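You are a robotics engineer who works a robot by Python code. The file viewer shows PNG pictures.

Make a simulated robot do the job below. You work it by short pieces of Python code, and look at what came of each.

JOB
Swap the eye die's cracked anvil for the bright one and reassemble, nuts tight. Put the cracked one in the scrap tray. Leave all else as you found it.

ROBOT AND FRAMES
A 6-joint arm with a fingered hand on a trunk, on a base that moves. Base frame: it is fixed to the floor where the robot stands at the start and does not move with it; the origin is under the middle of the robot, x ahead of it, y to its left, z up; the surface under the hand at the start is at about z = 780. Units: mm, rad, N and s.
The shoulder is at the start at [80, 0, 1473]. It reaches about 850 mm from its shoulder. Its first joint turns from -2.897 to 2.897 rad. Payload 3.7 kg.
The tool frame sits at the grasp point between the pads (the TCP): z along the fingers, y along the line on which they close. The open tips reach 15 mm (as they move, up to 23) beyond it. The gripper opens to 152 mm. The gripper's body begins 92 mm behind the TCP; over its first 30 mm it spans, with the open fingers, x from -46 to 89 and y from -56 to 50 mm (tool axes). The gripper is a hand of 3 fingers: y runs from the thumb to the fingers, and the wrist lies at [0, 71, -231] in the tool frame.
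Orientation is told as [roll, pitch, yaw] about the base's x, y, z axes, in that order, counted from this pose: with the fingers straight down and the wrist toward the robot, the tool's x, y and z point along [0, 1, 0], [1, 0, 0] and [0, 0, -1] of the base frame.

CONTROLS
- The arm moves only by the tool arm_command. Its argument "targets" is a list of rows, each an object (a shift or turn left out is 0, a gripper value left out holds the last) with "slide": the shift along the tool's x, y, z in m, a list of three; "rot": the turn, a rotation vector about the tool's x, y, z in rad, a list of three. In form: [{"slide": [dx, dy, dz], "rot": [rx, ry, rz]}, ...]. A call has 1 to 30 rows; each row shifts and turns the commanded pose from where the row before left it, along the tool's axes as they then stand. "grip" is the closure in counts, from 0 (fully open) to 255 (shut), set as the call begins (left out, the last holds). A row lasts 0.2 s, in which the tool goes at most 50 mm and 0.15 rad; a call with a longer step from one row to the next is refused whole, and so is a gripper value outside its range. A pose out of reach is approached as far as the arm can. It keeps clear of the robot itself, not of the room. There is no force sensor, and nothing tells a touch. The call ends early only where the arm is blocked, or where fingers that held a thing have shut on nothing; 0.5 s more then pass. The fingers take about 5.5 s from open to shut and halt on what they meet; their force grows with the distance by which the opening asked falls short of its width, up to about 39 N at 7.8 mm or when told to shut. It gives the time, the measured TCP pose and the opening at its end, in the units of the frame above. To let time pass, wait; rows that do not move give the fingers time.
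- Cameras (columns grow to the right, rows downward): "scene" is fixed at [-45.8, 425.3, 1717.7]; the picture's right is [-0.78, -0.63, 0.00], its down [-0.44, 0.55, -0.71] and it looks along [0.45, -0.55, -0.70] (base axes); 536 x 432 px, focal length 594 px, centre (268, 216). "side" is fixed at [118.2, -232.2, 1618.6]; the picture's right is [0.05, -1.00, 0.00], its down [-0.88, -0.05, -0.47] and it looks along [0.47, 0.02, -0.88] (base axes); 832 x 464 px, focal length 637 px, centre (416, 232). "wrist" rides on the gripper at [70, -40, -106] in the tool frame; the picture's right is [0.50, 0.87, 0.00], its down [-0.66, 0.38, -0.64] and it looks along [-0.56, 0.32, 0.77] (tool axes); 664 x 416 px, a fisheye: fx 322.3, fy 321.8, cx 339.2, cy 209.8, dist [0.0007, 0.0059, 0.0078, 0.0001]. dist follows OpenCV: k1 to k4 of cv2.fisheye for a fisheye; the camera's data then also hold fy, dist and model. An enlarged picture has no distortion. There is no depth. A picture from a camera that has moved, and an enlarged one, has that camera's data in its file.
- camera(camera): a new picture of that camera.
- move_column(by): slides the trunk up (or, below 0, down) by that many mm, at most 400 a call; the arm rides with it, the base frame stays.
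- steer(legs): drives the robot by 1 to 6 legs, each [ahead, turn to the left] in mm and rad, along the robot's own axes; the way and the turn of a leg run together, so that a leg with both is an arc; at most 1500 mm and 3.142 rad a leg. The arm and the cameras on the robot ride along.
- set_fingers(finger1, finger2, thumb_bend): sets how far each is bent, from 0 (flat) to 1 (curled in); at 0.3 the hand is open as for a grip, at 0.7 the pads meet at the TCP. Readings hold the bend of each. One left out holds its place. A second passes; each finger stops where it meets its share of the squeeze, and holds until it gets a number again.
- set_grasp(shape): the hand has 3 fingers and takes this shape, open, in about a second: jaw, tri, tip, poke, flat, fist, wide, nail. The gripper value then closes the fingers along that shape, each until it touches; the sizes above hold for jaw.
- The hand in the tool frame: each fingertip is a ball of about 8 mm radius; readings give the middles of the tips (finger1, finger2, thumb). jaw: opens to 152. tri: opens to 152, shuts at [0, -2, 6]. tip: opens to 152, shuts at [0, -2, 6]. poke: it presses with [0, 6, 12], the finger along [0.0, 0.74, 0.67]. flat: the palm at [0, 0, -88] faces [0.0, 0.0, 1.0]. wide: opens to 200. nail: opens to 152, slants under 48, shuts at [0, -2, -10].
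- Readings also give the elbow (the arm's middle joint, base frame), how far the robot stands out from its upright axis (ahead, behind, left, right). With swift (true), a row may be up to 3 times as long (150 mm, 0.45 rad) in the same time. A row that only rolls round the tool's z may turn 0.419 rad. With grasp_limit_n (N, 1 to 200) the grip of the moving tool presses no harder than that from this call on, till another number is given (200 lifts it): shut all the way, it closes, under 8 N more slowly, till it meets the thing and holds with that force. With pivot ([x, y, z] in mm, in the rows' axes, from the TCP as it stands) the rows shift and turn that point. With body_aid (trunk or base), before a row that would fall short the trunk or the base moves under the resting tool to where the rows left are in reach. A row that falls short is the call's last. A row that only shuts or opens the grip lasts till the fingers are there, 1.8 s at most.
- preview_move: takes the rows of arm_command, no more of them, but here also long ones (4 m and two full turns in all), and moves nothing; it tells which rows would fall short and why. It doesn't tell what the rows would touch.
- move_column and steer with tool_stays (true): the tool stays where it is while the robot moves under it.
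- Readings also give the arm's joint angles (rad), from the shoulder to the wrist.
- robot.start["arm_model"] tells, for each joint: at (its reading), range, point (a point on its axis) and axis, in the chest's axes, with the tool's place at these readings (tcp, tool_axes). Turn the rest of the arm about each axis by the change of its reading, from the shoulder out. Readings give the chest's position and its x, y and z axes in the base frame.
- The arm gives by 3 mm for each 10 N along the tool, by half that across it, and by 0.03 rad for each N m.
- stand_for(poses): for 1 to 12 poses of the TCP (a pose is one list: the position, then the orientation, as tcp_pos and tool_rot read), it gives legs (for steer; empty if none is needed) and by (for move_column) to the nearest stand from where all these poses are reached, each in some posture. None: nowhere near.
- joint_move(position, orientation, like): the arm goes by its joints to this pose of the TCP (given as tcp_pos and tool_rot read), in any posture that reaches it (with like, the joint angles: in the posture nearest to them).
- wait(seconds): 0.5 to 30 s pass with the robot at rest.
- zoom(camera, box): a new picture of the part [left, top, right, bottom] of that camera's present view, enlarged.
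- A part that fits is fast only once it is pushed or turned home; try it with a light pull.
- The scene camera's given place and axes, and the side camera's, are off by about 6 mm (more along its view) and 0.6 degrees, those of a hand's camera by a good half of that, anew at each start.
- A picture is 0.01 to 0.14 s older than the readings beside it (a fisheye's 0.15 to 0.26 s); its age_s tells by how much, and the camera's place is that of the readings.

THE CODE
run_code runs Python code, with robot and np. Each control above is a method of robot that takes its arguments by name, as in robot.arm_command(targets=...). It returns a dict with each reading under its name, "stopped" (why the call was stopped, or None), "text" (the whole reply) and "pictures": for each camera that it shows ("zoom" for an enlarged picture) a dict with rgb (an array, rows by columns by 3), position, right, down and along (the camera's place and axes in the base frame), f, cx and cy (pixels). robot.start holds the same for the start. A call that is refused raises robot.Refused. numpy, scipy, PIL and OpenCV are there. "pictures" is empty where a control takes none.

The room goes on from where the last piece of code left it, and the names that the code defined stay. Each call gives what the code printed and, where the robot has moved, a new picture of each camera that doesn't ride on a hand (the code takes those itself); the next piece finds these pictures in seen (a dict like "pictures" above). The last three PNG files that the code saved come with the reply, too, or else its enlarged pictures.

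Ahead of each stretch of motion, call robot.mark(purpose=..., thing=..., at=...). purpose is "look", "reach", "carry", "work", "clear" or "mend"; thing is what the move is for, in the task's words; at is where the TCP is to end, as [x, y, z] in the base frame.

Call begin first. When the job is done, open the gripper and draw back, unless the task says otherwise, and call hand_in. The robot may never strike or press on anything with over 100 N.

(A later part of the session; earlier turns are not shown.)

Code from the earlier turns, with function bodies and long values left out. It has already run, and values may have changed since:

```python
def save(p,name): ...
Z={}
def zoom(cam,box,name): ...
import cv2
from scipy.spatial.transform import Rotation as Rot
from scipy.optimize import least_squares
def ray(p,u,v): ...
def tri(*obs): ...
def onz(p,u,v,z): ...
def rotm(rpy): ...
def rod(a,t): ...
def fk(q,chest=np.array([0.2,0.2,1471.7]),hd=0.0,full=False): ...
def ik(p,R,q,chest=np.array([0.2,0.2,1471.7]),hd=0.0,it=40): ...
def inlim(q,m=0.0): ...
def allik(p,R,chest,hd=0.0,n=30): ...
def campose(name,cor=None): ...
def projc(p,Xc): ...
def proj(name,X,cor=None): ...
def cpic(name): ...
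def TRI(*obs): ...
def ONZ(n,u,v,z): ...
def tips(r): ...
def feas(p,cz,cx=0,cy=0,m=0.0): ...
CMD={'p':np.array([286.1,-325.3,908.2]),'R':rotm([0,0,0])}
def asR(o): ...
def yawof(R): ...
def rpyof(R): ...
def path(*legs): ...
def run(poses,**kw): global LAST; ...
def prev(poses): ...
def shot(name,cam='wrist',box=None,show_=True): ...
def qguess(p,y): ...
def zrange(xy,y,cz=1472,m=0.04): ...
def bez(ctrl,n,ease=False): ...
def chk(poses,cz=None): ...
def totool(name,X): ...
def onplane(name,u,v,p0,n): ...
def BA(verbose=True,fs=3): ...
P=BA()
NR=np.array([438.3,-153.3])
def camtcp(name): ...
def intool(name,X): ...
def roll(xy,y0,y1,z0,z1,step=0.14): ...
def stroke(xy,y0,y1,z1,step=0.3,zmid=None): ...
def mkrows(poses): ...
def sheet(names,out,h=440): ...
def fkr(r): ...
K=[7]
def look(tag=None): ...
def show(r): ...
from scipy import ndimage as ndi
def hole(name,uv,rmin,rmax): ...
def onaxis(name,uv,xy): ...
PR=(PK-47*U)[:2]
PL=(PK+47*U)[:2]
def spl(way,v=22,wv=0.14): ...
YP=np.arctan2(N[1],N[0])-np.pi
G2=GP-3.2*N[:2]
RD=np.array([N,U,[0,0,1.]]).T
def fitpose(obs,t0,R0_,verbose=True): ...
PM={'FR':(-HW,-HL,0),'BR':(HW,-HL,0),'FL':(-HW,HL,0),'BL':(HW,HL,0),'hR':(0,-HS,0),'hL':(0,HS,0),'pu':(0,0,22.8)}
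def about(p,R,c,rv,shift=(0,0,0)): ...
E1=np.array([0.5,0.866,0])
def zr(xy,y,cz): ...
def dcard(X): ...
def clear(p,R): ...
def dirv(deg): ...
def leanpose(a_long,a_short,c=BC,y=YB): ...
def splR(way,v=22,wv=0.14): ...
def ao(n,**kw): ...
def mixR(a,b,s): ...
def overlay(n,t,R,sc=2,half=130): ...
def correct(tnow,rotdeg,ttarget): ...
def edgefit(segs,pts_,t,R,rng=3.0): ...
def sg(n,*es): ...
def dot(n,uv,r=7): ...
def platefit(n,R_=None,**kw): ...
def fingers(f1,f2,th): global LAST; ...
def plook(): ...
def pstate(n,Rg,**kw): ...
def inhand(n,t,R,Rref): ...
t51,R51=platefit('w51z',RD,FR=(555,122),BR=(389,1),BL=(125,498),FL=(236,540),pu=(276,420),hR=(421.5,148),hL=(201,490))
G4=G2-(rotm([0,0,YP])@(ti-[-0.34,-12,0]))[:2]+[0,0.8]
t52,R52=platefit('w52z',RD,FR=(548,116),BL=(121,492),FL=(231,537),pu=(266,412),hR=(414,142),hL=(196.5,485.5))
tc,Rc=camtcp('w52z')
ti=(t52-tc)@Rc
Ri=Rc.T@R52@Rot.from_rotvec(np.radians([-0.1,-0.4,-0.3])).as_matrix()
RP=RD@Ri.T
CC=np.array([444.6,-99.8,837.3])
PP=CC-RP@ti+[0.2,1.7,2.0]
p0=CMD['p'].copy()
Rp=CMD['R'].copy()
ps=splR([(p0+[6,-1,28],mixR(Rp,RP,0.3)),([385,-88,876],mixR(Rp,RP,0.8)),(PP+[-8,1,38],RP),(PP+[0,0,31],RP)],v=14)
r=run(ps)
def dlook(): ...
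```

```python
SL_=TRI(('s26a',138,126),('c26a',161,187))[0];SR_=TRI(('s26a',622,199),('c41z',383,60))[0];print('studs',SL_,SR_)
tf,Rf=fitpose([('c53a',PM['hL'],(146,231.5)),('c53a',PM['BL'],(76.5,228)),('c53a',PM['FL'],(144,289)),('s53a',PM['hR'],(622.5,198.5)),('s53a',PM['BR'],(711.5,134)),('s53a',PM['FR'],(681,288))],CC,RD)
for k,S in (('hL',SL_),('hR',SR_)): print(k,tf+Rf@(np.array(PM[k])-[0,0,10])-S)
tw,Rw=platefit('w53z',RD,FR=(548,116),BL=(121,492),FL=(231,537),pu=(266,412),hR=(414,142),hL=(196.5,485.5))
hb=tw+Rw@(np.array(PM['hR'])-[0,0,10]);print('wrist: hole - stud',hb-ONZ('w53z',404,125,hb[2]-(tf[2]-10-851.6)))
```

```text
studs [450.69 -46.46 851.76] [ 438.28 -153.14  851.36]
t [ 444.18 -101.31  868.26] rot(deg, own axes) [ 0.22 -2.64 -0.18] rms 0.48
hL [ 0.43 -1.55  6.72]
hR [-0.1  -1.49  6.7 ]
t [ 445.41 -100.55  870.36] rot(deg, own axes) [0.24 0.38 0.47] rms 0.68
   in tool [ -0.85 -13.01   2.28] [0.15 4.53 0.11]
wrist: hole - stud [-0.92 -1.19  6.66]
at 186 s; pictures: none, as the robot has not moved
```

```python
def track(n0,n1,uv,r=16,srch=70):
    A=np.asarray(Z[n0]['rgb']).astype(np.float32);B=np.asarray(Z[n1]['rgb']).astype(np.float32);u,v=int(uv[0]),int(uv[1])
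    T_=A[v-r:v+r+1,u-r:u+r+1];x0,y0=max(0,u-srch),max(0,v-srch);S=B[y0:v+srch,x0:u+srch];m=cv2.matchTemplate(S,T_,cv2.TM_CCOEFF_NORMED);y,x=np.unravel_index(m.argmax(),m.shape)
    dx=(m[y,x-1]-m[y,x+1])/(2*(m[y,x-1]-2*m[y,x]+m[y,x+1]));dy=(m[y-1,x]-m[y+1,x])/(2*(m[y-1,x]-2*m[y,x]+m[y+1,x]))
    return np.array(uv)+[x0+x+dx+r-u,y0+y+dy+r-v],m.max()
r=run(path((CMD['p']+[0.2,1.4,-4],None,2)));print(r['fingertips']);dlook()
def platenow():
    k=K[0];ob=[]
    for cam,key,uv in (('c','hL',(146,231.5)),('c','BL',(76.5,228)),('s','BR',(711.5,134)),('s','FR',(681,288))):
        uv2,sc=track(f'{cam}53a',f'{cam}{k}a',uv);print(key,uv2,round(float(sc),2));ob.append((f'{cam}{k}a',np.array(PM[key]),uv2,uv))
    s=least_squares(lambda d:np.ravel([proj(n,tf+d+Rf@m)[0]-proj(n,tf+Rf@m)[0]-(uv2-uv) for n,m,uv2,uv in ob]),np.zeros(3));print('moved',s.x,s.fun)
    for key,S in (('hL',SL_),('hR',SR_)): print(key,tf+s.x+Rf@np.array(PM[key])-[0,0,10]-S)
platenow()
```

```text
t 186.8 stop None err [ 1.45 -0.85 -1.04] rerr [ 0.63 -1.05  1.85] w 45.3 r [21.04 21.46 36.  ] q [0.318, -0.049, 0.0, 1.611, 0.197, -0.81, 2.857] chest 1471.7
[[18.4, 10.2, 3.0], [-18.6, 10.7, 3.3], [0.1, -36.0, 7.3]]
look 54 camtcp [434.19 -98.58 865.55] err [ 2.34 -2.53 -2.09] [ 3.27 -0.96  0.16]
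hL [140.87 242.47] 0.96
BL [ 71.54 239.01] 0.99
BR [704.96 138.94] 0.97
FR [674.3  292.01] 0.93
moved [ 1.08  1.77 -5.08] [ 0.1   0.08  0.12  0.06 -0.13 -0.11  0.1  -0.05]
hL [1.05 0.23 1.63]
hR [0.52 0.29 1.61]
at 187 s; pictures: scene, side, w54z.png, c54a.png, s54a.png
```

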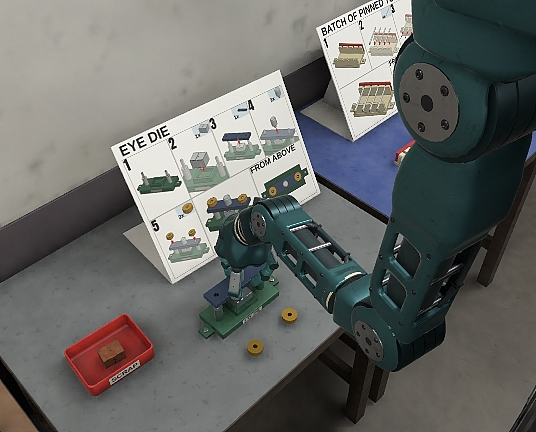

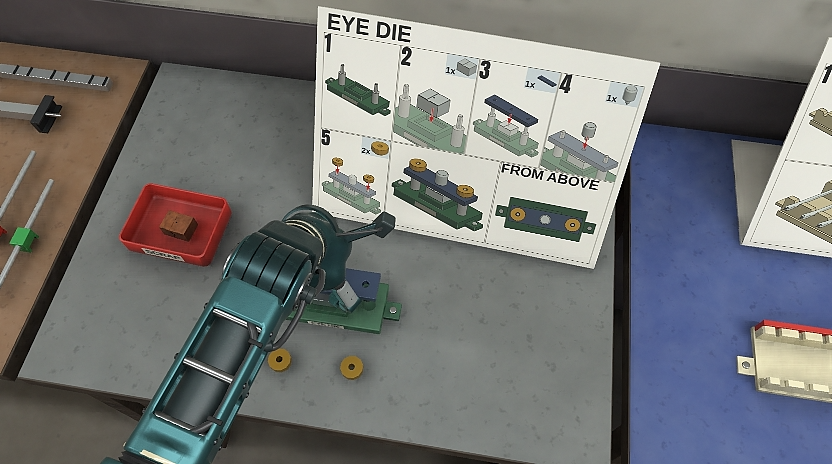

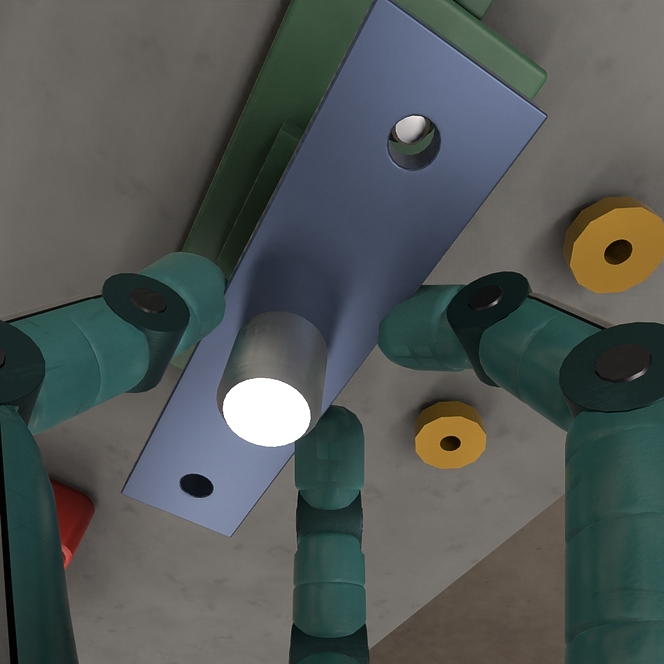

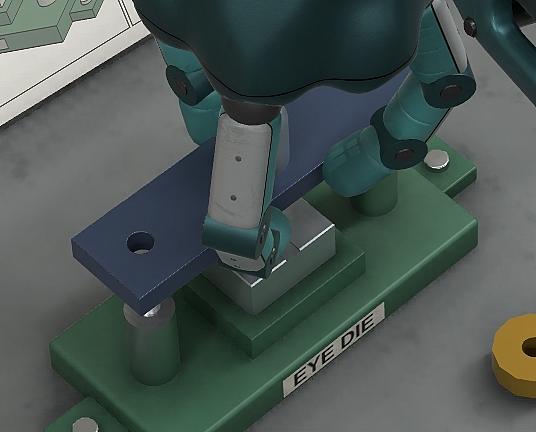

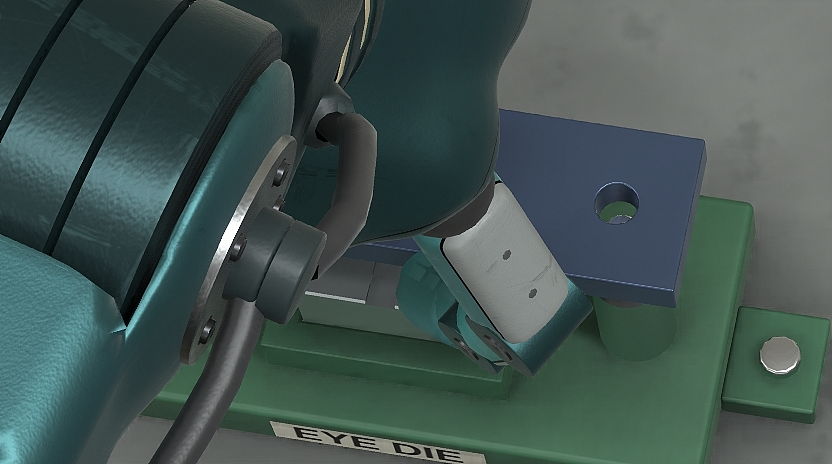

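```python
r=run(path((CMD['p']+[-0.4,-0.1,-3],None,1.5),(CMD['p']+[-0.4,-0.1,-11],None,2.7)));print(r['fingertips']);dlook();platenow()
```

```text
t 188.3 stop None err [ 0.55  0.05 -0.14] rerr [ 0.63 -1.05  1.85] w 45.3 r [21.04 21.46 36.  ] q [0.318, -0.045, 0.0, 1.566, 0.206, -0.77, 2.845] chest 1471.7
[[18.4, 10.2, 3.0], [-18.6, 10.7, 3.3], [0.1, -36.0, 7.3]]
look 55 camtcp [433.73 -98.66 855.36] err [ 2.28 -2.52 -1.28] [ 2.02 -0.83  2.16]
hL [143.62 252.  ] 0.37
BL [ 73.73 257.95] 0.96
BR [706.48 157.95] 0.97
FR [676.97 309.91] 0.88
moved [  0.17   1.7  -12.55] [ 0.76  5.51  1.66 -3.92  0.15 -1.06 -0.5  -0.73]
hL [ 0.13  0.16 -5.84]
hR [-0.4   0.22 -5.86]
at 188 s; pictures: scene, side, w55z.png, c55a.png, s55a.png
```

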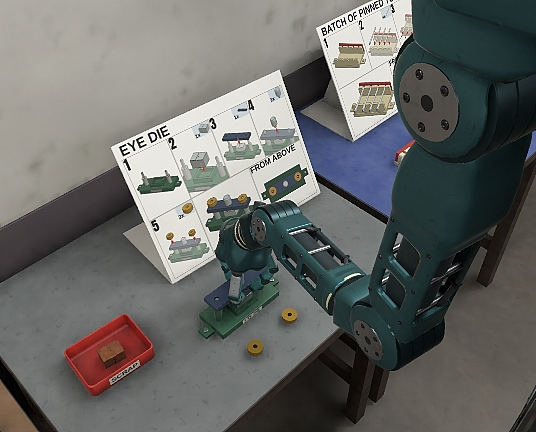

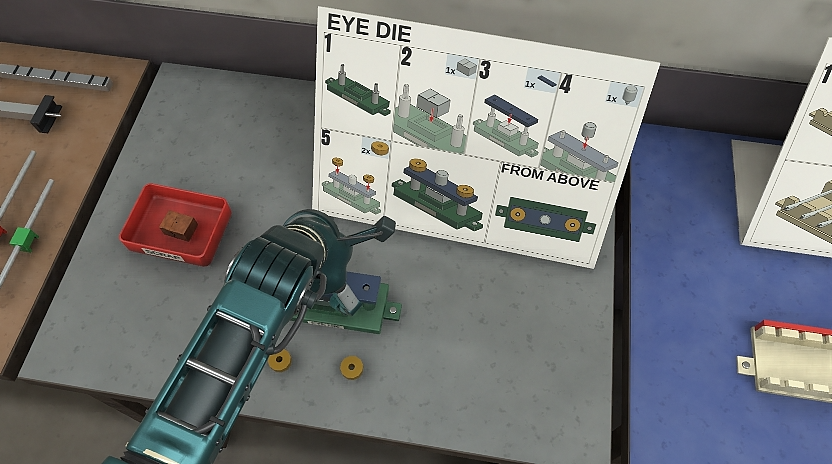

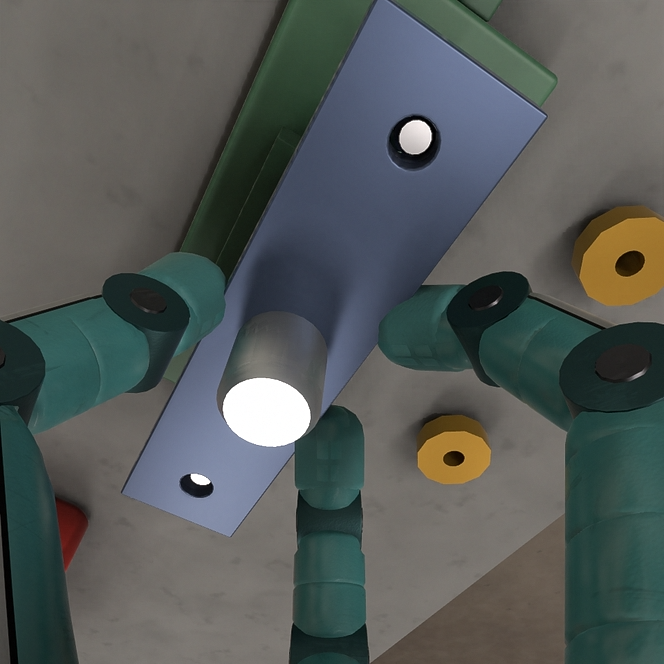

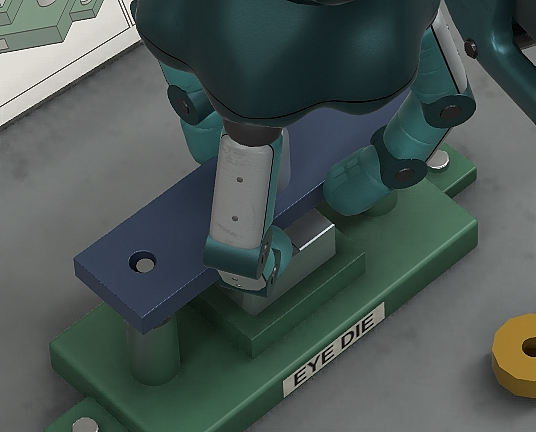

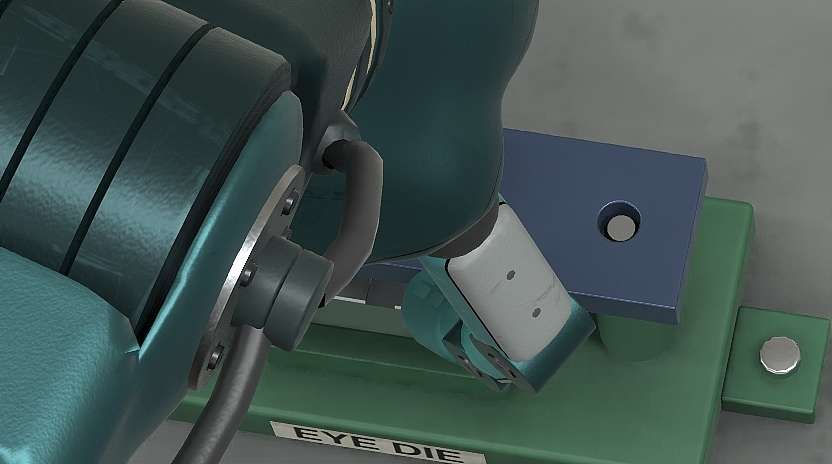

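```python
r=run(path((CMD['p']+[0,0,-13],None,4.4),(CMD['p']+[0,0,-17.5],None,2.3)));print(r['fingertips']);dlook()
k=K[0]
for cam,key,uv in (('c','BL',(76.5,228)),('s','BR',(711.5,134)),('s','FR',(681,288))):
    print(key,track(f'{cam}53a',f'{cam}{k}a',uv,srch=100),proj(f'{cam}{k}a',P['pl'+key]))
```

```text
t 189.5 stop None err [ 1.15 -2.35  1.66] rerr [ 0.4  -3.04  2.85] w 45.3 r [21.04 21.46 36.  ] q [0.319, -0.035, 0.0, 1.491, 0.223, -0.705, 2.822] chest 1471.8
[[18.4, 10.2, 3.0], [-18.6, 10.7, 3.3], [0.1, -36.0, 7.3]]
look 56 camtcp [433.3  -99.48 838.47] err [ 1.86 -3.34 -0.67] [ 0.56 -4.15  4.69]
BL (array([ 78.48, 286.69]), np.float32(0.9211916)) [[ 80.6  288.41]]
BR (array([759.36, 122.43]), np.float32(0.8279582)) [[711.39 191.73]]
FR (array([679.95, 337.99]), np.float32(0.8371056)) [[682.34 336.39]]
at 190 s; pictures: scene, side, w56z.png, c56a.png, s56a.png
```

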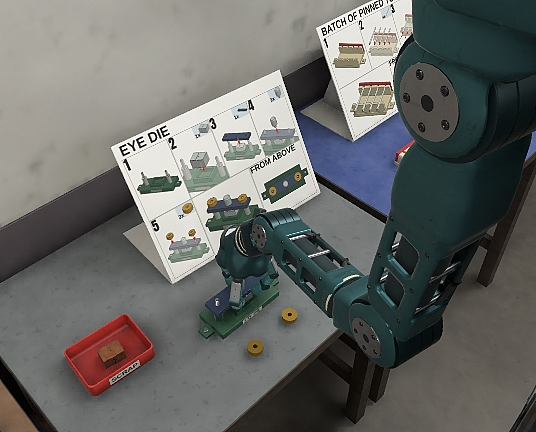

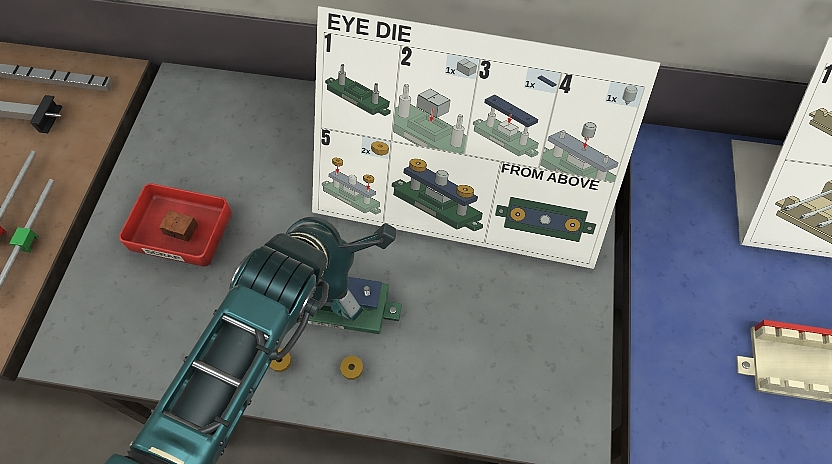

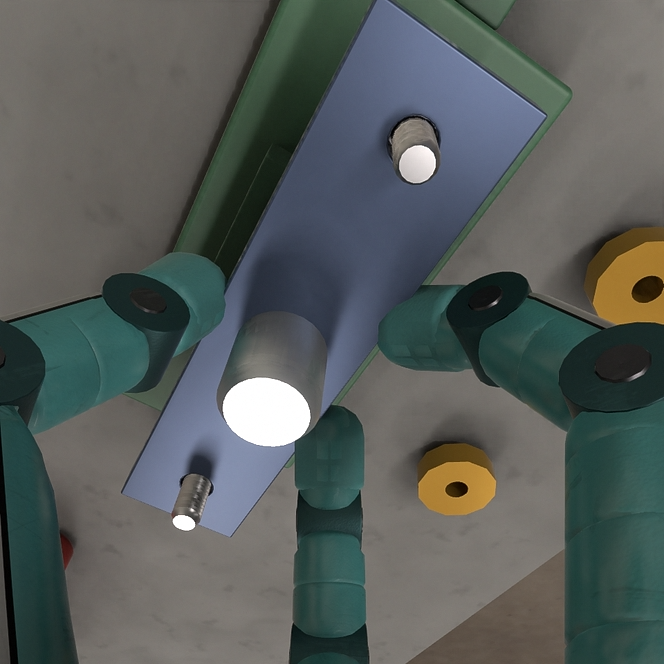

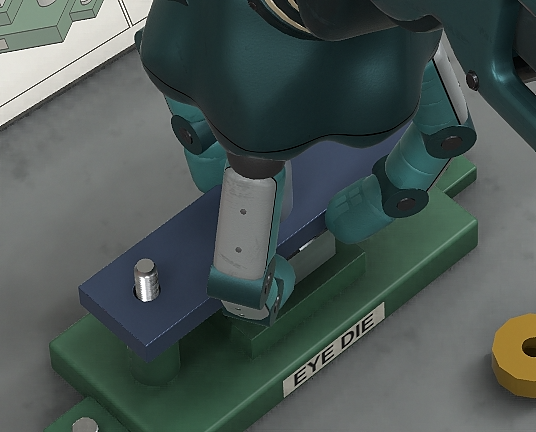

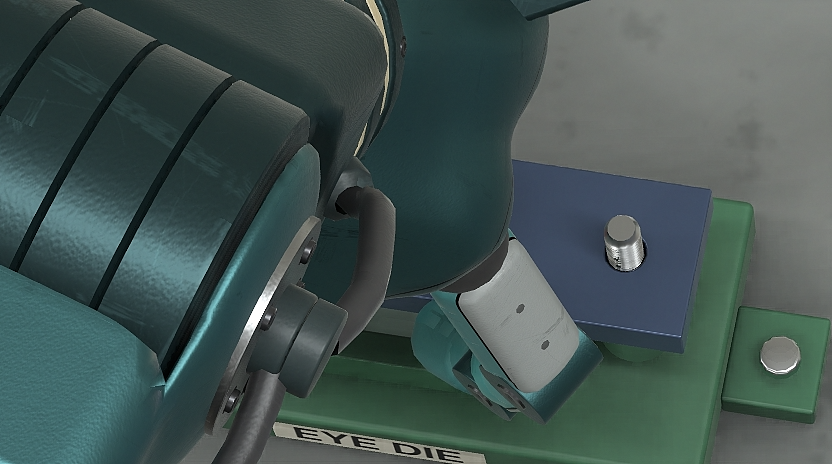

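```python
robot.mark(purpose='clear',thing='plate with the punch',at=[*CMD['p'][:2],882])
r=run([(CMD['p'].copy(),CMD['R'].copy())],grip=140);print(r['fingertips']);dlook()
shot('cn',cam='scene',box=[228,296,318,368],show_=False);shot('sn2',cam='side',box=[250,325,390,400],show_=False)
def nutang(n,c3,R_=14.75):
    """phase of the 12 corners: strongest edge along the outline of the top face"""
    im=ndi.gaussian_filter(np.asarray(Z[n]['rgb']).astype(float),(0.7,0.7,0));best=[]
    for ph in np.arange(0,30,1.):
        a_=np.radians(np.arange(0,360,2.));rr=R_*np.cos(np.pi/12)/np.cos((a_-np.radians(ph))%(np.pi/6)-np.pi/12);sc=[]
        for dr in (-0.1,0.05,0.2):
            v=[]
            for d in (-0.15,0.15):
                uv=proj(n,c3+np.c_[np.cos(a_),np.sin(a_),0*a_]*(rr+d+dr)[:,None]);v.append(np.stack([ndi.map_coordinates(im[...,k],[uv[:,1],uv[:,0]],order=1) for k in range(3)],1))
            sc.append(np.linalg.norm(v[0]-v[1],axis=1).mean())
        best.append(max(sc))
    return int(np.argmax(best))
NQ=[]
for xy in (PR+[2,0],PL+[-2,2]):
    c,ax=hole('cn',proj('cn',[*xy,795.9])[0],5,21);X=ONZ('cn',*c,795.9);print(c,ax,X,nutang('cn',X));NQ.append(X)
c,ax=hole('sn2',proj('sn2',NQ[0])[0],10,28);X=ONZ('sn2',*c,795.3);print(c,ax,X,nutang('sn2',X))
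sheet(['cn','sn2'],'s0')
```

```text
t 190.5 stop None err [ 0.55 -1.25 -1.24] rerr [ 0.4  -3.04  2.85] w 69.4 r [42.7  42.34 42.6 ] q [0.319, -0.033, 0.0, 1.48, 0.227, -0.696, 2.817] chest 1472.5
[[36.6, 22.0, 5.4], [-36.3, 21.8, 5.4], [0.4, -42.6, 5.9]]
look 57 camtcp [432.2  -96.58 837.57] err [ 0.76 -0.44 -1.57] [ 3.05 -3.33  3.46]
[366.51 111.28] [21.93 26.44] [ 350.98 -135.81  795.9 ] 13
[161.91 300.67] [24.07 27.91] [356.85 -40.56 795.9 ] 15
[603.06 257.34] [37.73 39.96] [ 350.92 -136.41  795.3 ] 13
at 191 s; pictures: scene, side, c57a.png, s57a.png, s0.png
```

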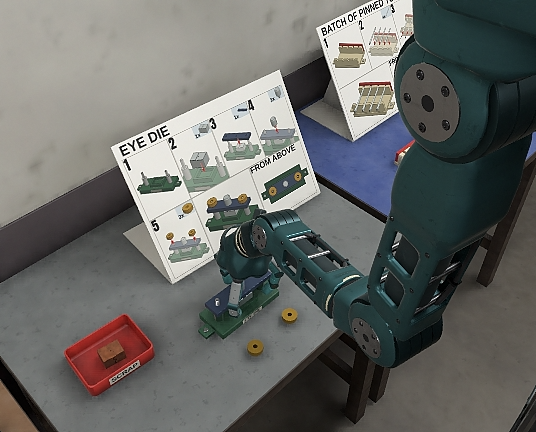

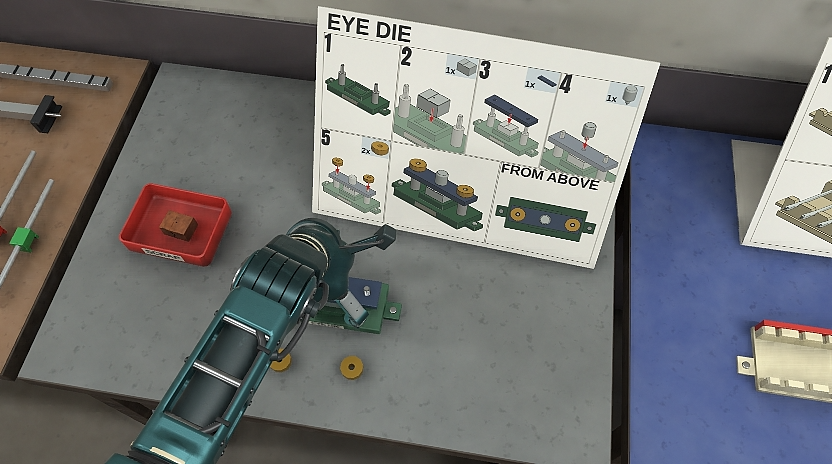

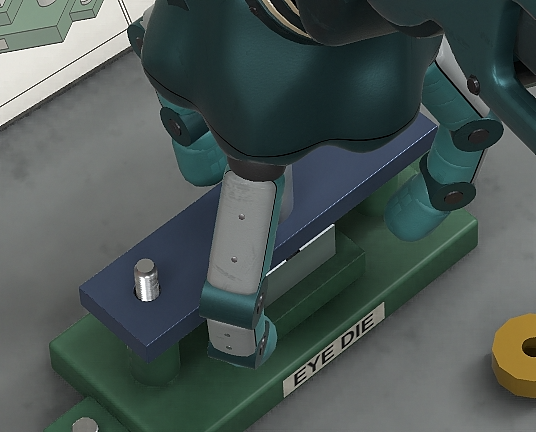

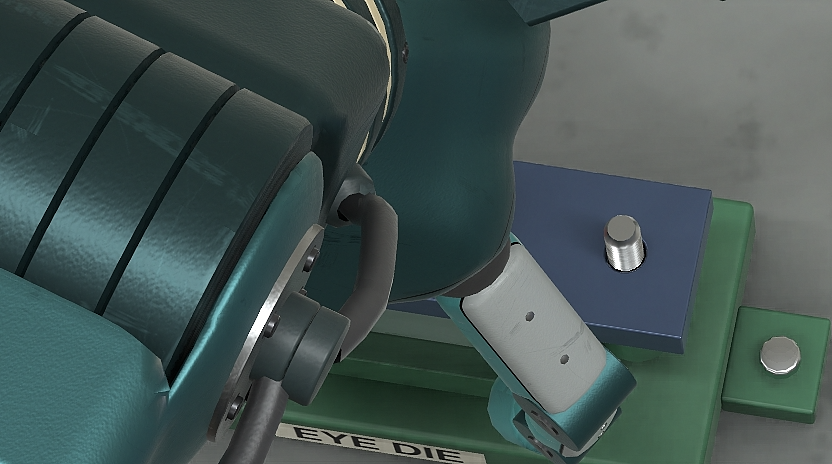

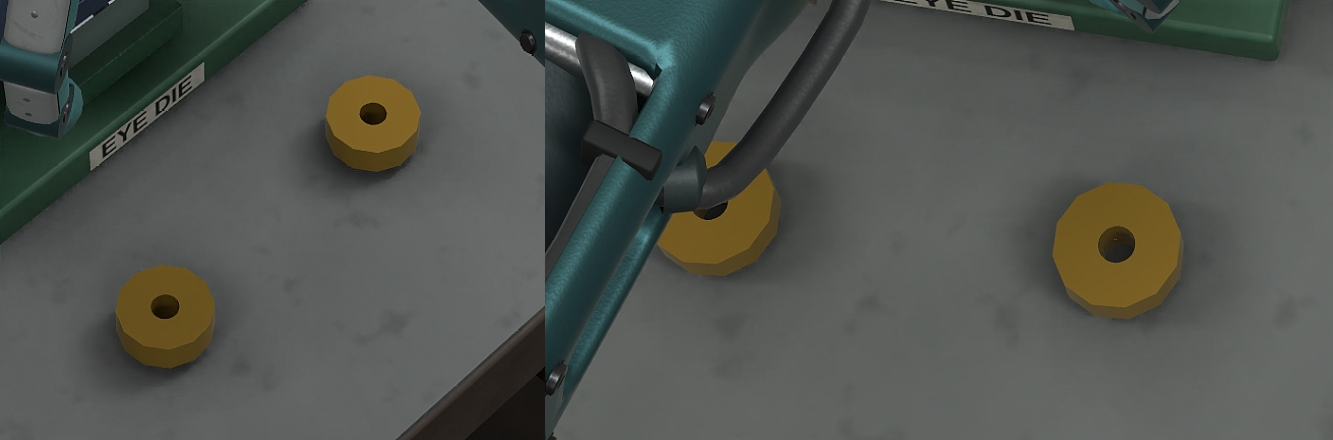

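```python
YN=np.radians(-32);QR=np.array([351.0,-136.1])+[0,1.5]
p0=CMD['p'].copy()
ps=path((p0+[0,0,20],None,10),(p0+[0,0,40],YP+0.1,20))+spl([[*(p0+[0,0,40]),YP+0.1],[415,-104,886,-2.75],[375,-124,870,-1.9],[*(QR+[3,1]),832,-1.15],[*QR,816,YN]],wv=0.145);chk(ps);prev(ps)
robot.mark(purpose='reach',thing='right nut',at=[*QR,798])
run(ps[:3]);run(ps[3:],grip=188)
CBOX=[240,290,330,362];a=look();sheet([f'w{a}x',f'c{a}'],'s0')
def nutfit(n,uv0,ph=15.,tilt=False,verbose=True):
    """pose of the nut's top face in the tool frame, from its outline in a wrist enlargement"""
    tc,Rc=camtcp(n);c,ax=hole(n,uv0,25,72);o,d=ray(cpic(n),*c);depth=8.86*Z[n]['f']/max(ax);X=o+d*depth/(d@cpic(n)['along'])
    x=np.r_[(X-tc)@Rc,np.radians(ph),0,0];im=ndi.gaussian_filter(np.asarray(Z[n]['rgb']).astype(float),(0.8,0.8,0))
    V=np.array([[np.cos(a_),np.sin(a_),0] for a_ in np.arange(13)*np.pi/6])*14.8
    def W(x,m): return tc+(x[:3]+np.atleast_2d(m)@(Rot.from_rotvec([x[4],x[5],0])*Rot.from_rotvec([0,0,x[3]])).as_matrix().T)@Rc.T
    for rng in (9,5,3):
        M=[]
        for i in range(12):
            for s in np.linspace(.15,.85,5):
                m=V[i]+(V[i+1]-V[i])*s;uv=proj(n,W(x,[m,m+(V[i+1]-V[i])*.01]));dd=uv[1]-uv[0];dd/=np.linalg.norm(dd);nn=np.array([-dd[1],dd[0]])
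                rs=np.arange(-rng-.5,rng+.51,0.1);xy=uv[0]+np.outer(rs,nn);v=np.stack([ndi.map_coordinates(im[...,k],[xy[:,1],xy[:,0]],order=3,prefilter=False) for k in range(3)],1)
                g=np.linalg.norm(v[10:]-v[:-10],axis=1);M.append((m,uv[0]+nn*rs[5+np.argmax(g)],nn))
        Mm,Mu,Mn=[np.array(z) for z in zip(*M)]
        s=least_squares(lambda x:np.r_[((proj(n,W(x,Mm))-Mu)*Mn).sum(1),3*(proj(n,W(x,[0,0,0]))[0]-c-[0,1]),x[4:]*(1 if tilt else 1e4)],x,loss='cauchy',f_scale=0.8,x_scale=[1,1,1,.05,.05,.05]);x=s.x
    if verbose: print(n,'hole',c,ax,'nut in tool',x[:3],'phase %.1f'%np.degrees(x[3]),'tilt',np.degrees(x[4:]),'med res %.2f'%np.median(np.abs(s.fun)))
    return x
for n,uv in (('w3x',(300,392)),('w12x',(322,404)),('w14x',(322,410)),('w15x',(310,266)),('w20x',(330,414)),(f'w{a}x',(322,280))): nutfit(n,uv,tilt=True)
```

```text
##################### end [ 0.48  0.3   0.    0.98  0.06 -1.97  0.09] min q4 0.98 min q6 -1.98 max|q7| 2.86 maxstep 20.0 mm 0.144 rad
every row is in reach
fingertips at the last pose, as now bent (base frame): [[389.0, -116.0, 809.0], [351.0, -179.0, 809.0], [315.0, -113.0, 809.0]]
t 191.6 stop None err [ 0.05 -1.95  0.86] rerr [2.01 0.97 8.06] w 69.3 r [42.7  42.34 42.6 ] q [0.332, -0.007, 0.0, 1.635, 0.25, -0.97, 2.749] chest 1470.7
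t 195.5 stop None err [ 1.4 -0.7 -1.3] rerr [ 1.7  -1.06  5.51] w 40.4 r [28.35 28.87 28.4 ] q [0.483, 0.298, 0.0, 0.977, 0.051, -1.97, 0.07] chest 1472.1
look 58 camtcp [ 351.34 -135.06  814.59] err [ 0.34 -0.46 -1.41] [ 2.58 -2.06  6.99]
w3x hole [299.44 391.83] [ 83.42 104.51] nut in tool [-0.52 -2.68  1.32] phase 13.3 tilt [ 0.17 -0.13] med res 0.10
w12x hole [322.12 403.94] [ 82.05 103.85] nut in tool [-0.52 -0.53  1.11] phase 16.0 tilt [0.38 0.54] med res 0.12
w14x hole [322.46 410.08] [ 82.97 104.41] nut in tool [-0.44 -0.53  0.2 ] phase 16.1 tilt [ 0.08 -0.3 ] med res 0.09
w15x hole [310.25 266.36] [79.71 93.61] nut in tool [-0.75 -1.84 21.01] phase 13.9 tilt [ 0.43 -0.23] med res 0.03
w20x hole [330.62 414.09] [ 82.67 104.63] nut in tool [-0.14  0.06 -0.27] phase 16.3 tilt [0.15 0.43] med res 0.12
w58x hole [326.65 283.73] [80.21 94.34] nut in tool [-0.21 -0.42 18.54] phase 13.8 tilt [ 0.2  -0.29] med res 0.09
at 196 s; pictures: scene, side, s0.png
```

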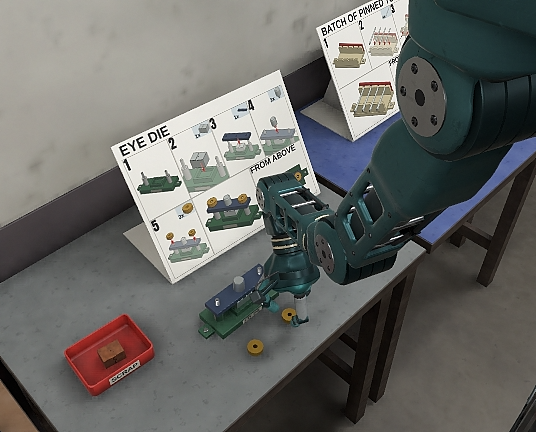

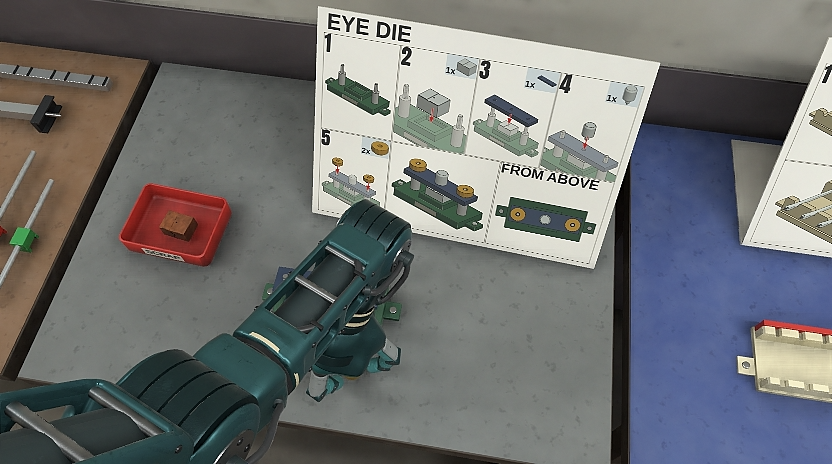

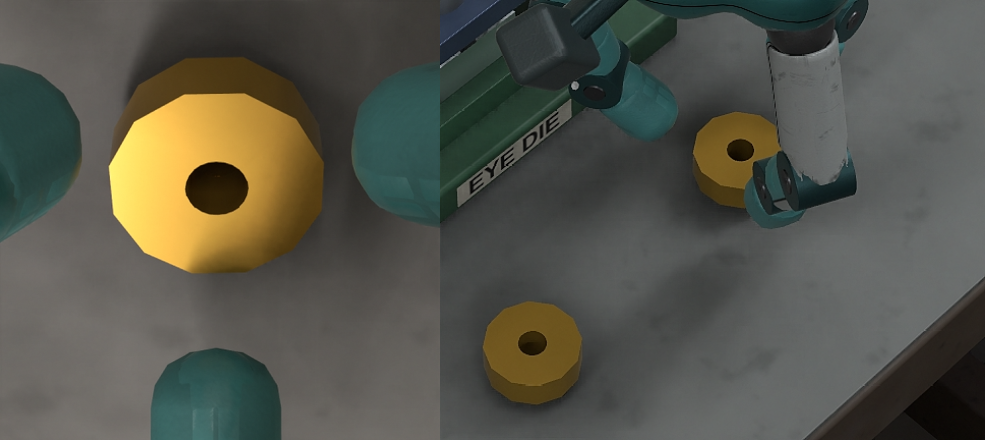

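```python
r=run(path((CMD['p']+[0,0,-16.7],None,6)));a=look();x=nutfit(f'w{a}x',(324,400),tilt=True)
if -0.3<x[2]<2.8 and np.hypot(*x[:2])<2.5:
    r=run([(CMD['p'].copy(),CMD['R'].copy())],grip=255,grasp_limit_n=12);print(r['fingertips']);b=look();x=nutfit(f'w{b}x',(324,400),tilt=True)
    sheet([f'w{a}x',f'w{b}x',f'c{b}'],'s0')
```

```text
t 196.6 stop None err [ 1.7  0.5 -0.2] rerr [ 3.4  -2.11  3.51] w 40.4 r [28.35 28.87 28.4 ] q [0.48, 0.335, 0.0, 0.845, 0.052, -1.876, 0.072] chest 1472.1
look 59 camtcp [ 351.54 -136.    797.1 ] err [ 0.54 -1.4  -2.2 ] [ 1.15 -2.23  4.28]
w59x hole [317.38 395.7 ] [ 83.11 102.97] nut in tool [-0.66 -0.92  2.14] phase 15.0 tilt [ 0.14 -0.35] med res 0.02
t 197.8 stop None err [ 1.3  0.5 -0.3] rerr [ 3.4  -2.11  3.51] w 24.0 r [20.54 21.58 18.8 ] q [0.482, 0.333, 0.0, 0.846, 0.052, -1.876, 0.07] chest 1472.1
[[18.0, 9.9, 5.7], [-18.8, 10.6, 6.5], [-0.4, -18.8, 5.9]]
look 60 camtcp [ 351.18 -136.01  796.91] err [ 0.18 -1.41 -2.39] [ 1.09 -1.84  4.09]
w60x hole [332.79 399.76] [ 82.76 102.53] nut in tool [-0.43  0.4   2.21] phase 15.6 tilt [ 0.18 -0.31] med res 0.12
at 198 s; pictures: scene, side, s0.png
```

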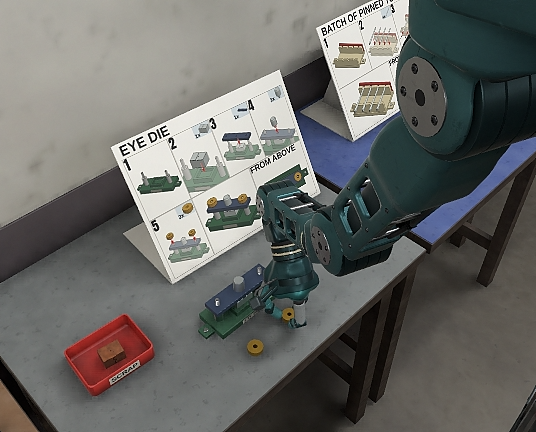

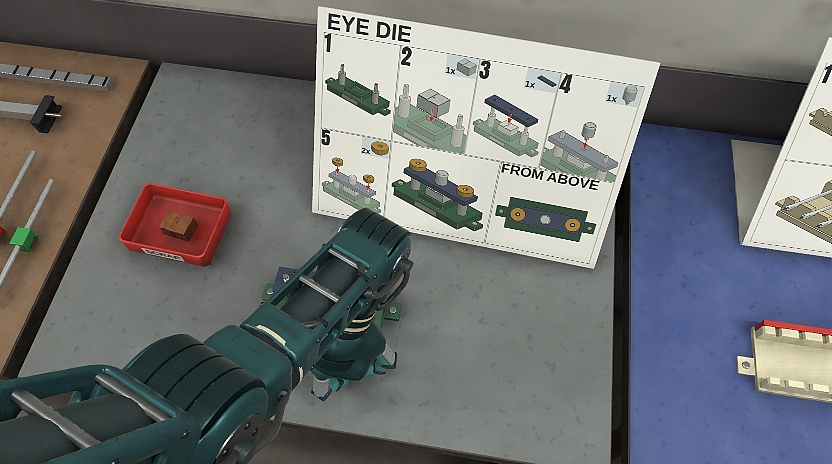

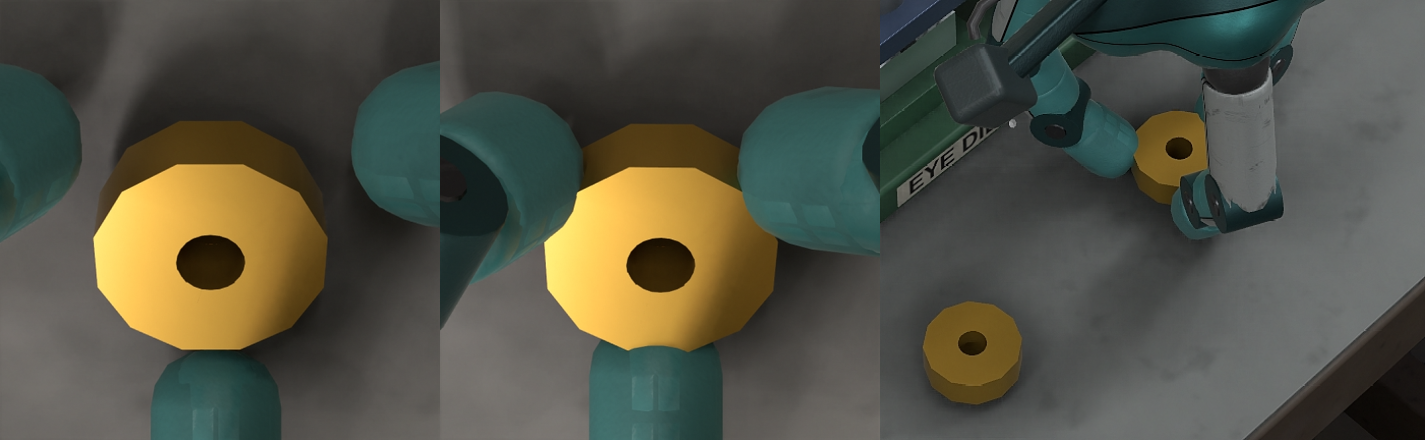

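```python
DR=NR+[0.7,0.6]
ps=spl([[*CMD['p'],YN],[*CMD['p'][:2],812,YN+0.3],[354,-136,836,0.45],[375,-140,874,1.3],[415,-149,884,2.05],[*DR,877,2.48]],wv=0.145);chk(ps);prev(ps)
robot.mark(purpose='carry',thing='right nut',at=[*DR,859])
r=run(ps);CBOX=[215,230,305,302];a=look();x=nutfit(f'w{a}x',(330,400),tilt=True)
shot(f'w{a}z',box=[260,70,420,230]);save(Z[f'c{a}'],f'c{a}.png');shot(f's{a}a',cam='side',box=[290,245,428,322])
c,ax=hole(f'c{a}',(264,180),5,20);print(c,ax,onaxis(f'c{a}',c,NR))
```

```text
##################### end [ 0.35  0.07  0.    1.53 -0.25 -0.94 -2.75] min q4 0.91 min q6 -1.96 max|q7| 2.75 maxstep 9.0 mm 0.145 rad
every row is in reach
fingertips at the last pose, as now bent (base frame): [[420.0, -162.0, 870.0], [442.0, -132.0, 870.0], [454.0, -165.0, 870.0]]
t 202.6 stop None err [ 0.4 -0.1 -0.7] rerr [-6.14 -7.89  1.  ] w 24.4 r [20.54 20.75 18.8 ] q [0.346, 0.072, 0.0, 1.525, -0.251, -0.93, -2.747] chest 1472.1
look 61 camtcp [ 440.5  -155.54  873.94] err [ 1.5  -2.84 -3.06] [-4.28 -7.03  1.86]
w61x hole [335.01 400.57] [ 83.89 103.07] nut in tool [-0.04  0.41  1.65] phase 15.6 tilt [-0.69 -0.8 ] med res 0.13
[263.06 183.84] [19.65 27.25] (np.float64(872.34), np.float64(0.49))
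at 203 s; pictures: scene, side, w61z.png, c61.png, s61a.png
```

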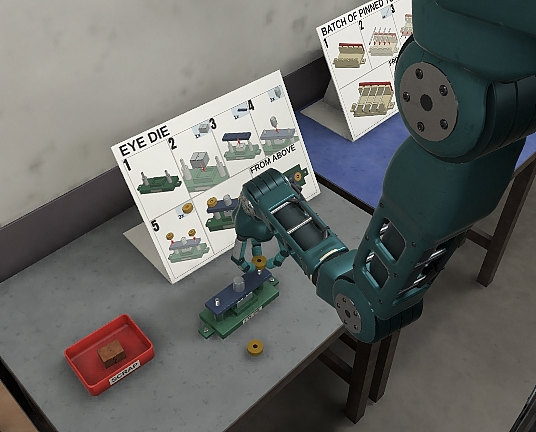

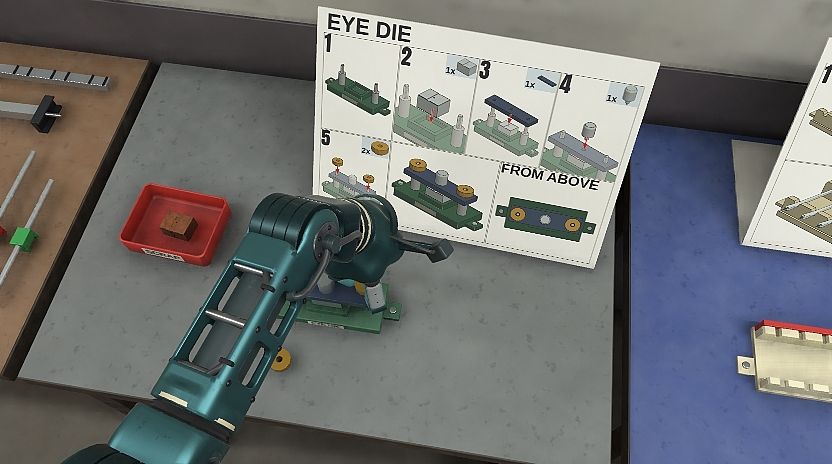

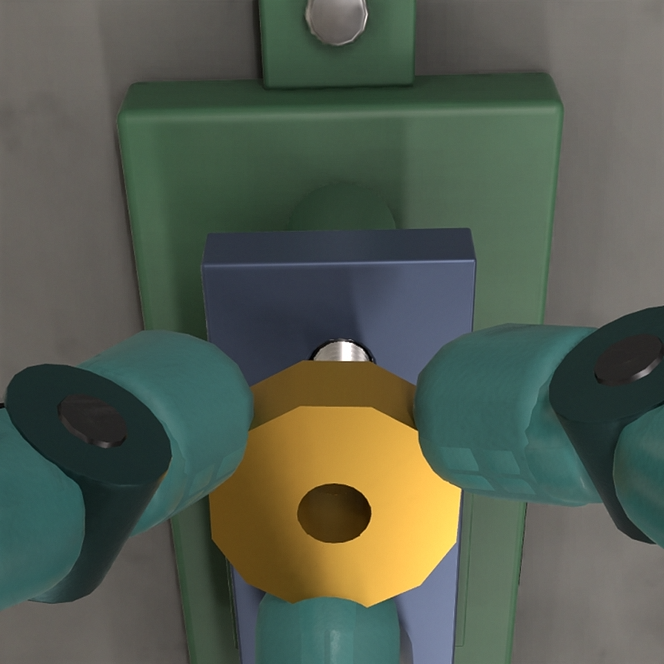

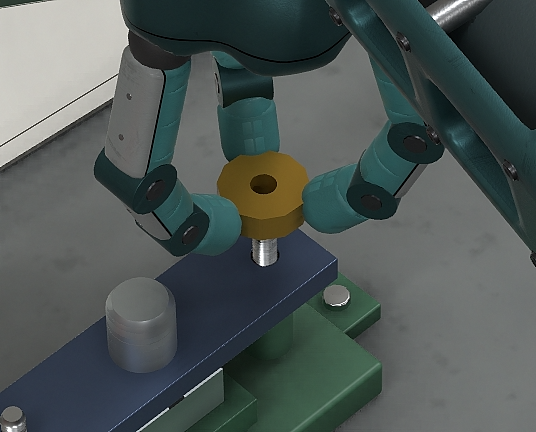

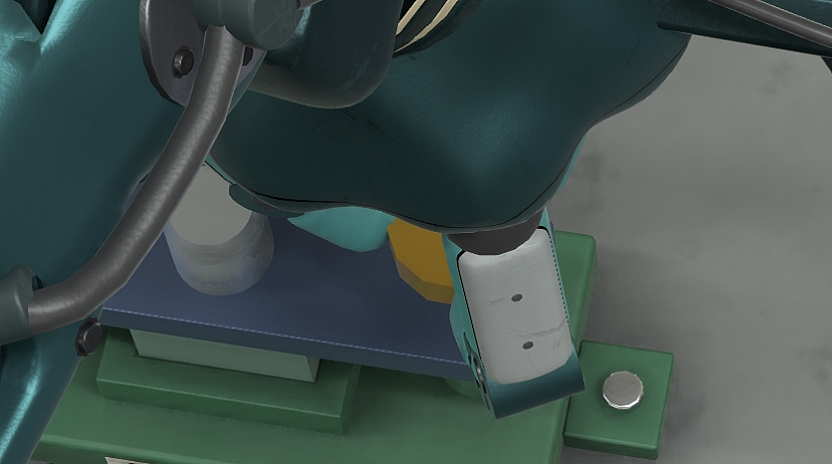

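```python
def nutoffset(k,x,studuv,xy,ref=0.34):
    tc,Rc=camtcp(f'w{k}x');Rt_=Rot.from_rotvec([x[4],x[5],0]).as_matrix();top=tc+Rc@x[:3];ax_=Rc@Rt_@[0,0,15.]
    e1=(Rc@E1)[:2];a1=(top-ONZ(f'w{k}z',*studuv,837.3))[:2]@e1
    c,ax=hole(f'c{k}',proj(f'c{k}',[*xy,top[2]+.5])[0],5,20);z,lat=onaxis(f'c{k}',c,xy);o,d=ray(cpic(f'c{k}'),*c);n=np.array([-d[1],d[0]])/np.hypot(*d[:2])
    off=np.linalg.solve(np.array([e1,n]),[a1,lat-ref]);print('wrist lat',a1,e1,'scene lat',lat-ref,n,'z if on axis',z,'-> top offset',off,'bottom',off+ax_[:2],'z by wrist',top[2]);return off
off=nutoffset(61,x,(342,365),NR)
tp,Rp_=fitpose([('w61z',P[k]-CC,uv) for k,uv in (('plBR',(203,265)),('plFR',(475,261)),('baseBR',(118,120)),('baseFR',(563,108)),('screwR',(336,16)))],CC,np.eye(3))
tc,Rc=camtcp('w61x');print('nut by die fit',CC+Rp_.T@(tc+Rc@x[:3]-tp),NR)
```

```text
wrist lat -0.754444957323457 [-0.99  0.14] scene lat 0.12999999999999995 [0.77 0.64] z if on axis 872.35 -> top offset [ 0.68 -0.61] bottom [ 0.77 -0.4 ] z by wrist 872.2915633907812
t [ 445.58 -101.36  841.08] rot(deg, own axes) [ 0.84 -0.91  0.54] rms 1.49
nut by die fit [ 439.23 -153.2   869.38] [ 438.3 -153.3]
at 203 s; pictures: none, as the robot has not moved
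```

```python
def nlook(uv=(330,400),xy=None):
    a=look();x=nutfit(f'w{a}x',uv,tilt=True);shot(f'w{a}z',box=[260,70,420,230],show_=False);sheet([f'w{a}z',f'w{a}x',f'c{a}'],'s0',h=664)
    tc,Rc=camtcp(f'w{a}x');c,ax=hole(f'c{a}',proj(f'c{a}',[*xy,(tc+Rc@x[:3])[2]+.5])[0],5,21);print('scene',c,ax,onaxis(f'c{a}',c,xy));return a,x
r=run(path((CMD['p']+[-0.9,0.4,-4],None,2)));a,x=nlook(xy=NR)
def diefit(k,ref,obs,x,xy):
    ob=[(f'w{k}z',P[key]-CC,track(ref,f'w{k}z',uv,r=14,srch=45)[0]) for key,uv in obs]
    s=least_squares(lambda d:np.ravel([proj(n,CC+d+m)[0]-uv for n,m,uv in ob]),np.zeros(3));tc,Rc=camtcp(f'w{k}x');X=tc+Rc@x[:3]-s.x
    print('nut by plate corners',X-[*xy,0],[o[2] for o in ob]);return X
diefit(61,'w61z',(('plBR',(203,265)),('plFR',(475,261))),x,NR);diefit(a,'w61z',(('plBR',(203,265)),('plFR',(475,261))),x,NR)
```

```text
t 203.7 stop None err [ 1.3  1.  -1.5] rerr [ 1.58 -1.23  1.  ] w 24.4 r [20.54 20.75 18.8 ] q [0.347, 0.075, 0.0, 1.506, -0.248, -0.922, -2.745] chest 1472.1
look 62 camtcp [ 440.14 -154.86  869.38] err [ 2.04 -2.56 -3.62] [ 3.27 -1.37  0.13]
w62x hole [335.01 400.54] [ 83.83 103.13] nut in tool [-0.09  0.43  1.72] phase 15.6 tilt [-0.75 -0.86] med res 0.11
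scene [263.71 197.58] [20.06 26.8 ] (np.float64(865.75), np.float64(0.34))
nut by plate corners [  0.28  -0.17 869.33] [array([203.01, 265.  ]), array([474.99, 260.99])]
nut by plate corners [ -0.94   1.04 864.66] [array([185.91, 273.67]), array([465.8 , 268.67])]
at 204 s; pictures: scene, side
```

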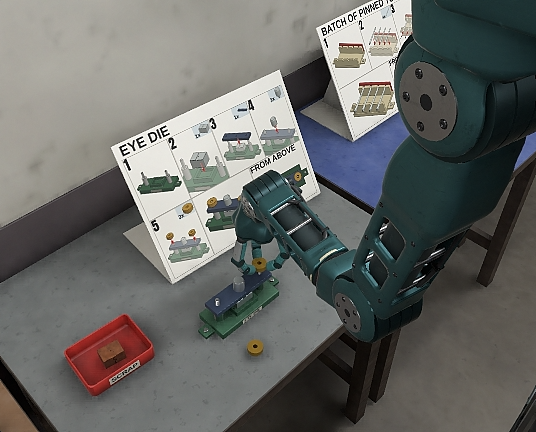

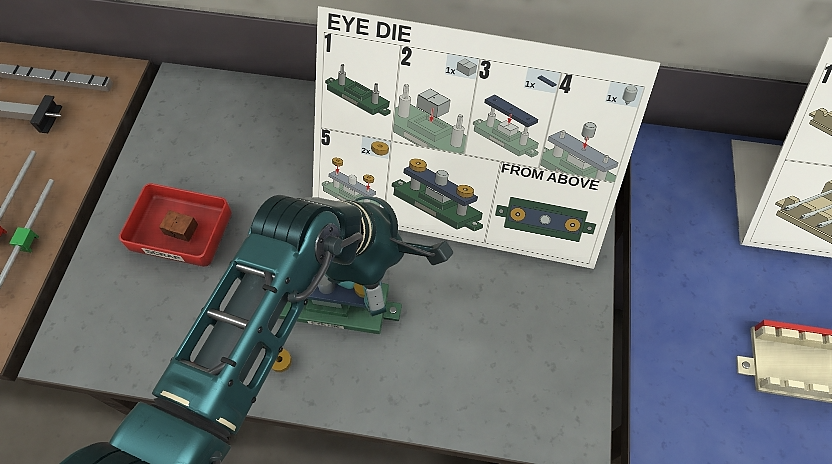

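```python
p0=CMD['p'].copy()
r=run(path((p0+[0.3,-0.3,-3],None,1.5),(p0+[0.3,-0.3,-10.5],None,2.5)));print(r['fingertips']);a,x=nlook(xy=NR);sheet([f'w{a}x',f'c{a}'],'s1',h=600)
```

```text
t 205.4 stop None err [ 0.4 -0.1 -2.9] rerr [ 1.58 -1.23  1.  ] w 24.8 r [20.54 20.75 18.8 ] q [0.347, 0.077, 0.0, 1.466, -0.257, -0.883, -2.733] chest 1471.0
[[18.0, 9.9, 5.7], [-17.4, 11.3, 6.5], [-0.4, -18.8, 5.9]]
look 63 camtcp [ 439.4  -154.63  859.32] err [ 1.   -2.03 -3.18] [ 2.46 -1.92  1.29]
w63x hole [329.38 396.82] [ 83.17 103.02] nut in tool [-0.24 -0.02  2.11] phase 15.6 tilt [ 0.01 -0.12] med res 0.13
scene [263.87 216.64] [20.2  26.75] (np.float64(856.51), np.float64(0.36))
at 205 s; pictures: scene, side, s1.png
```

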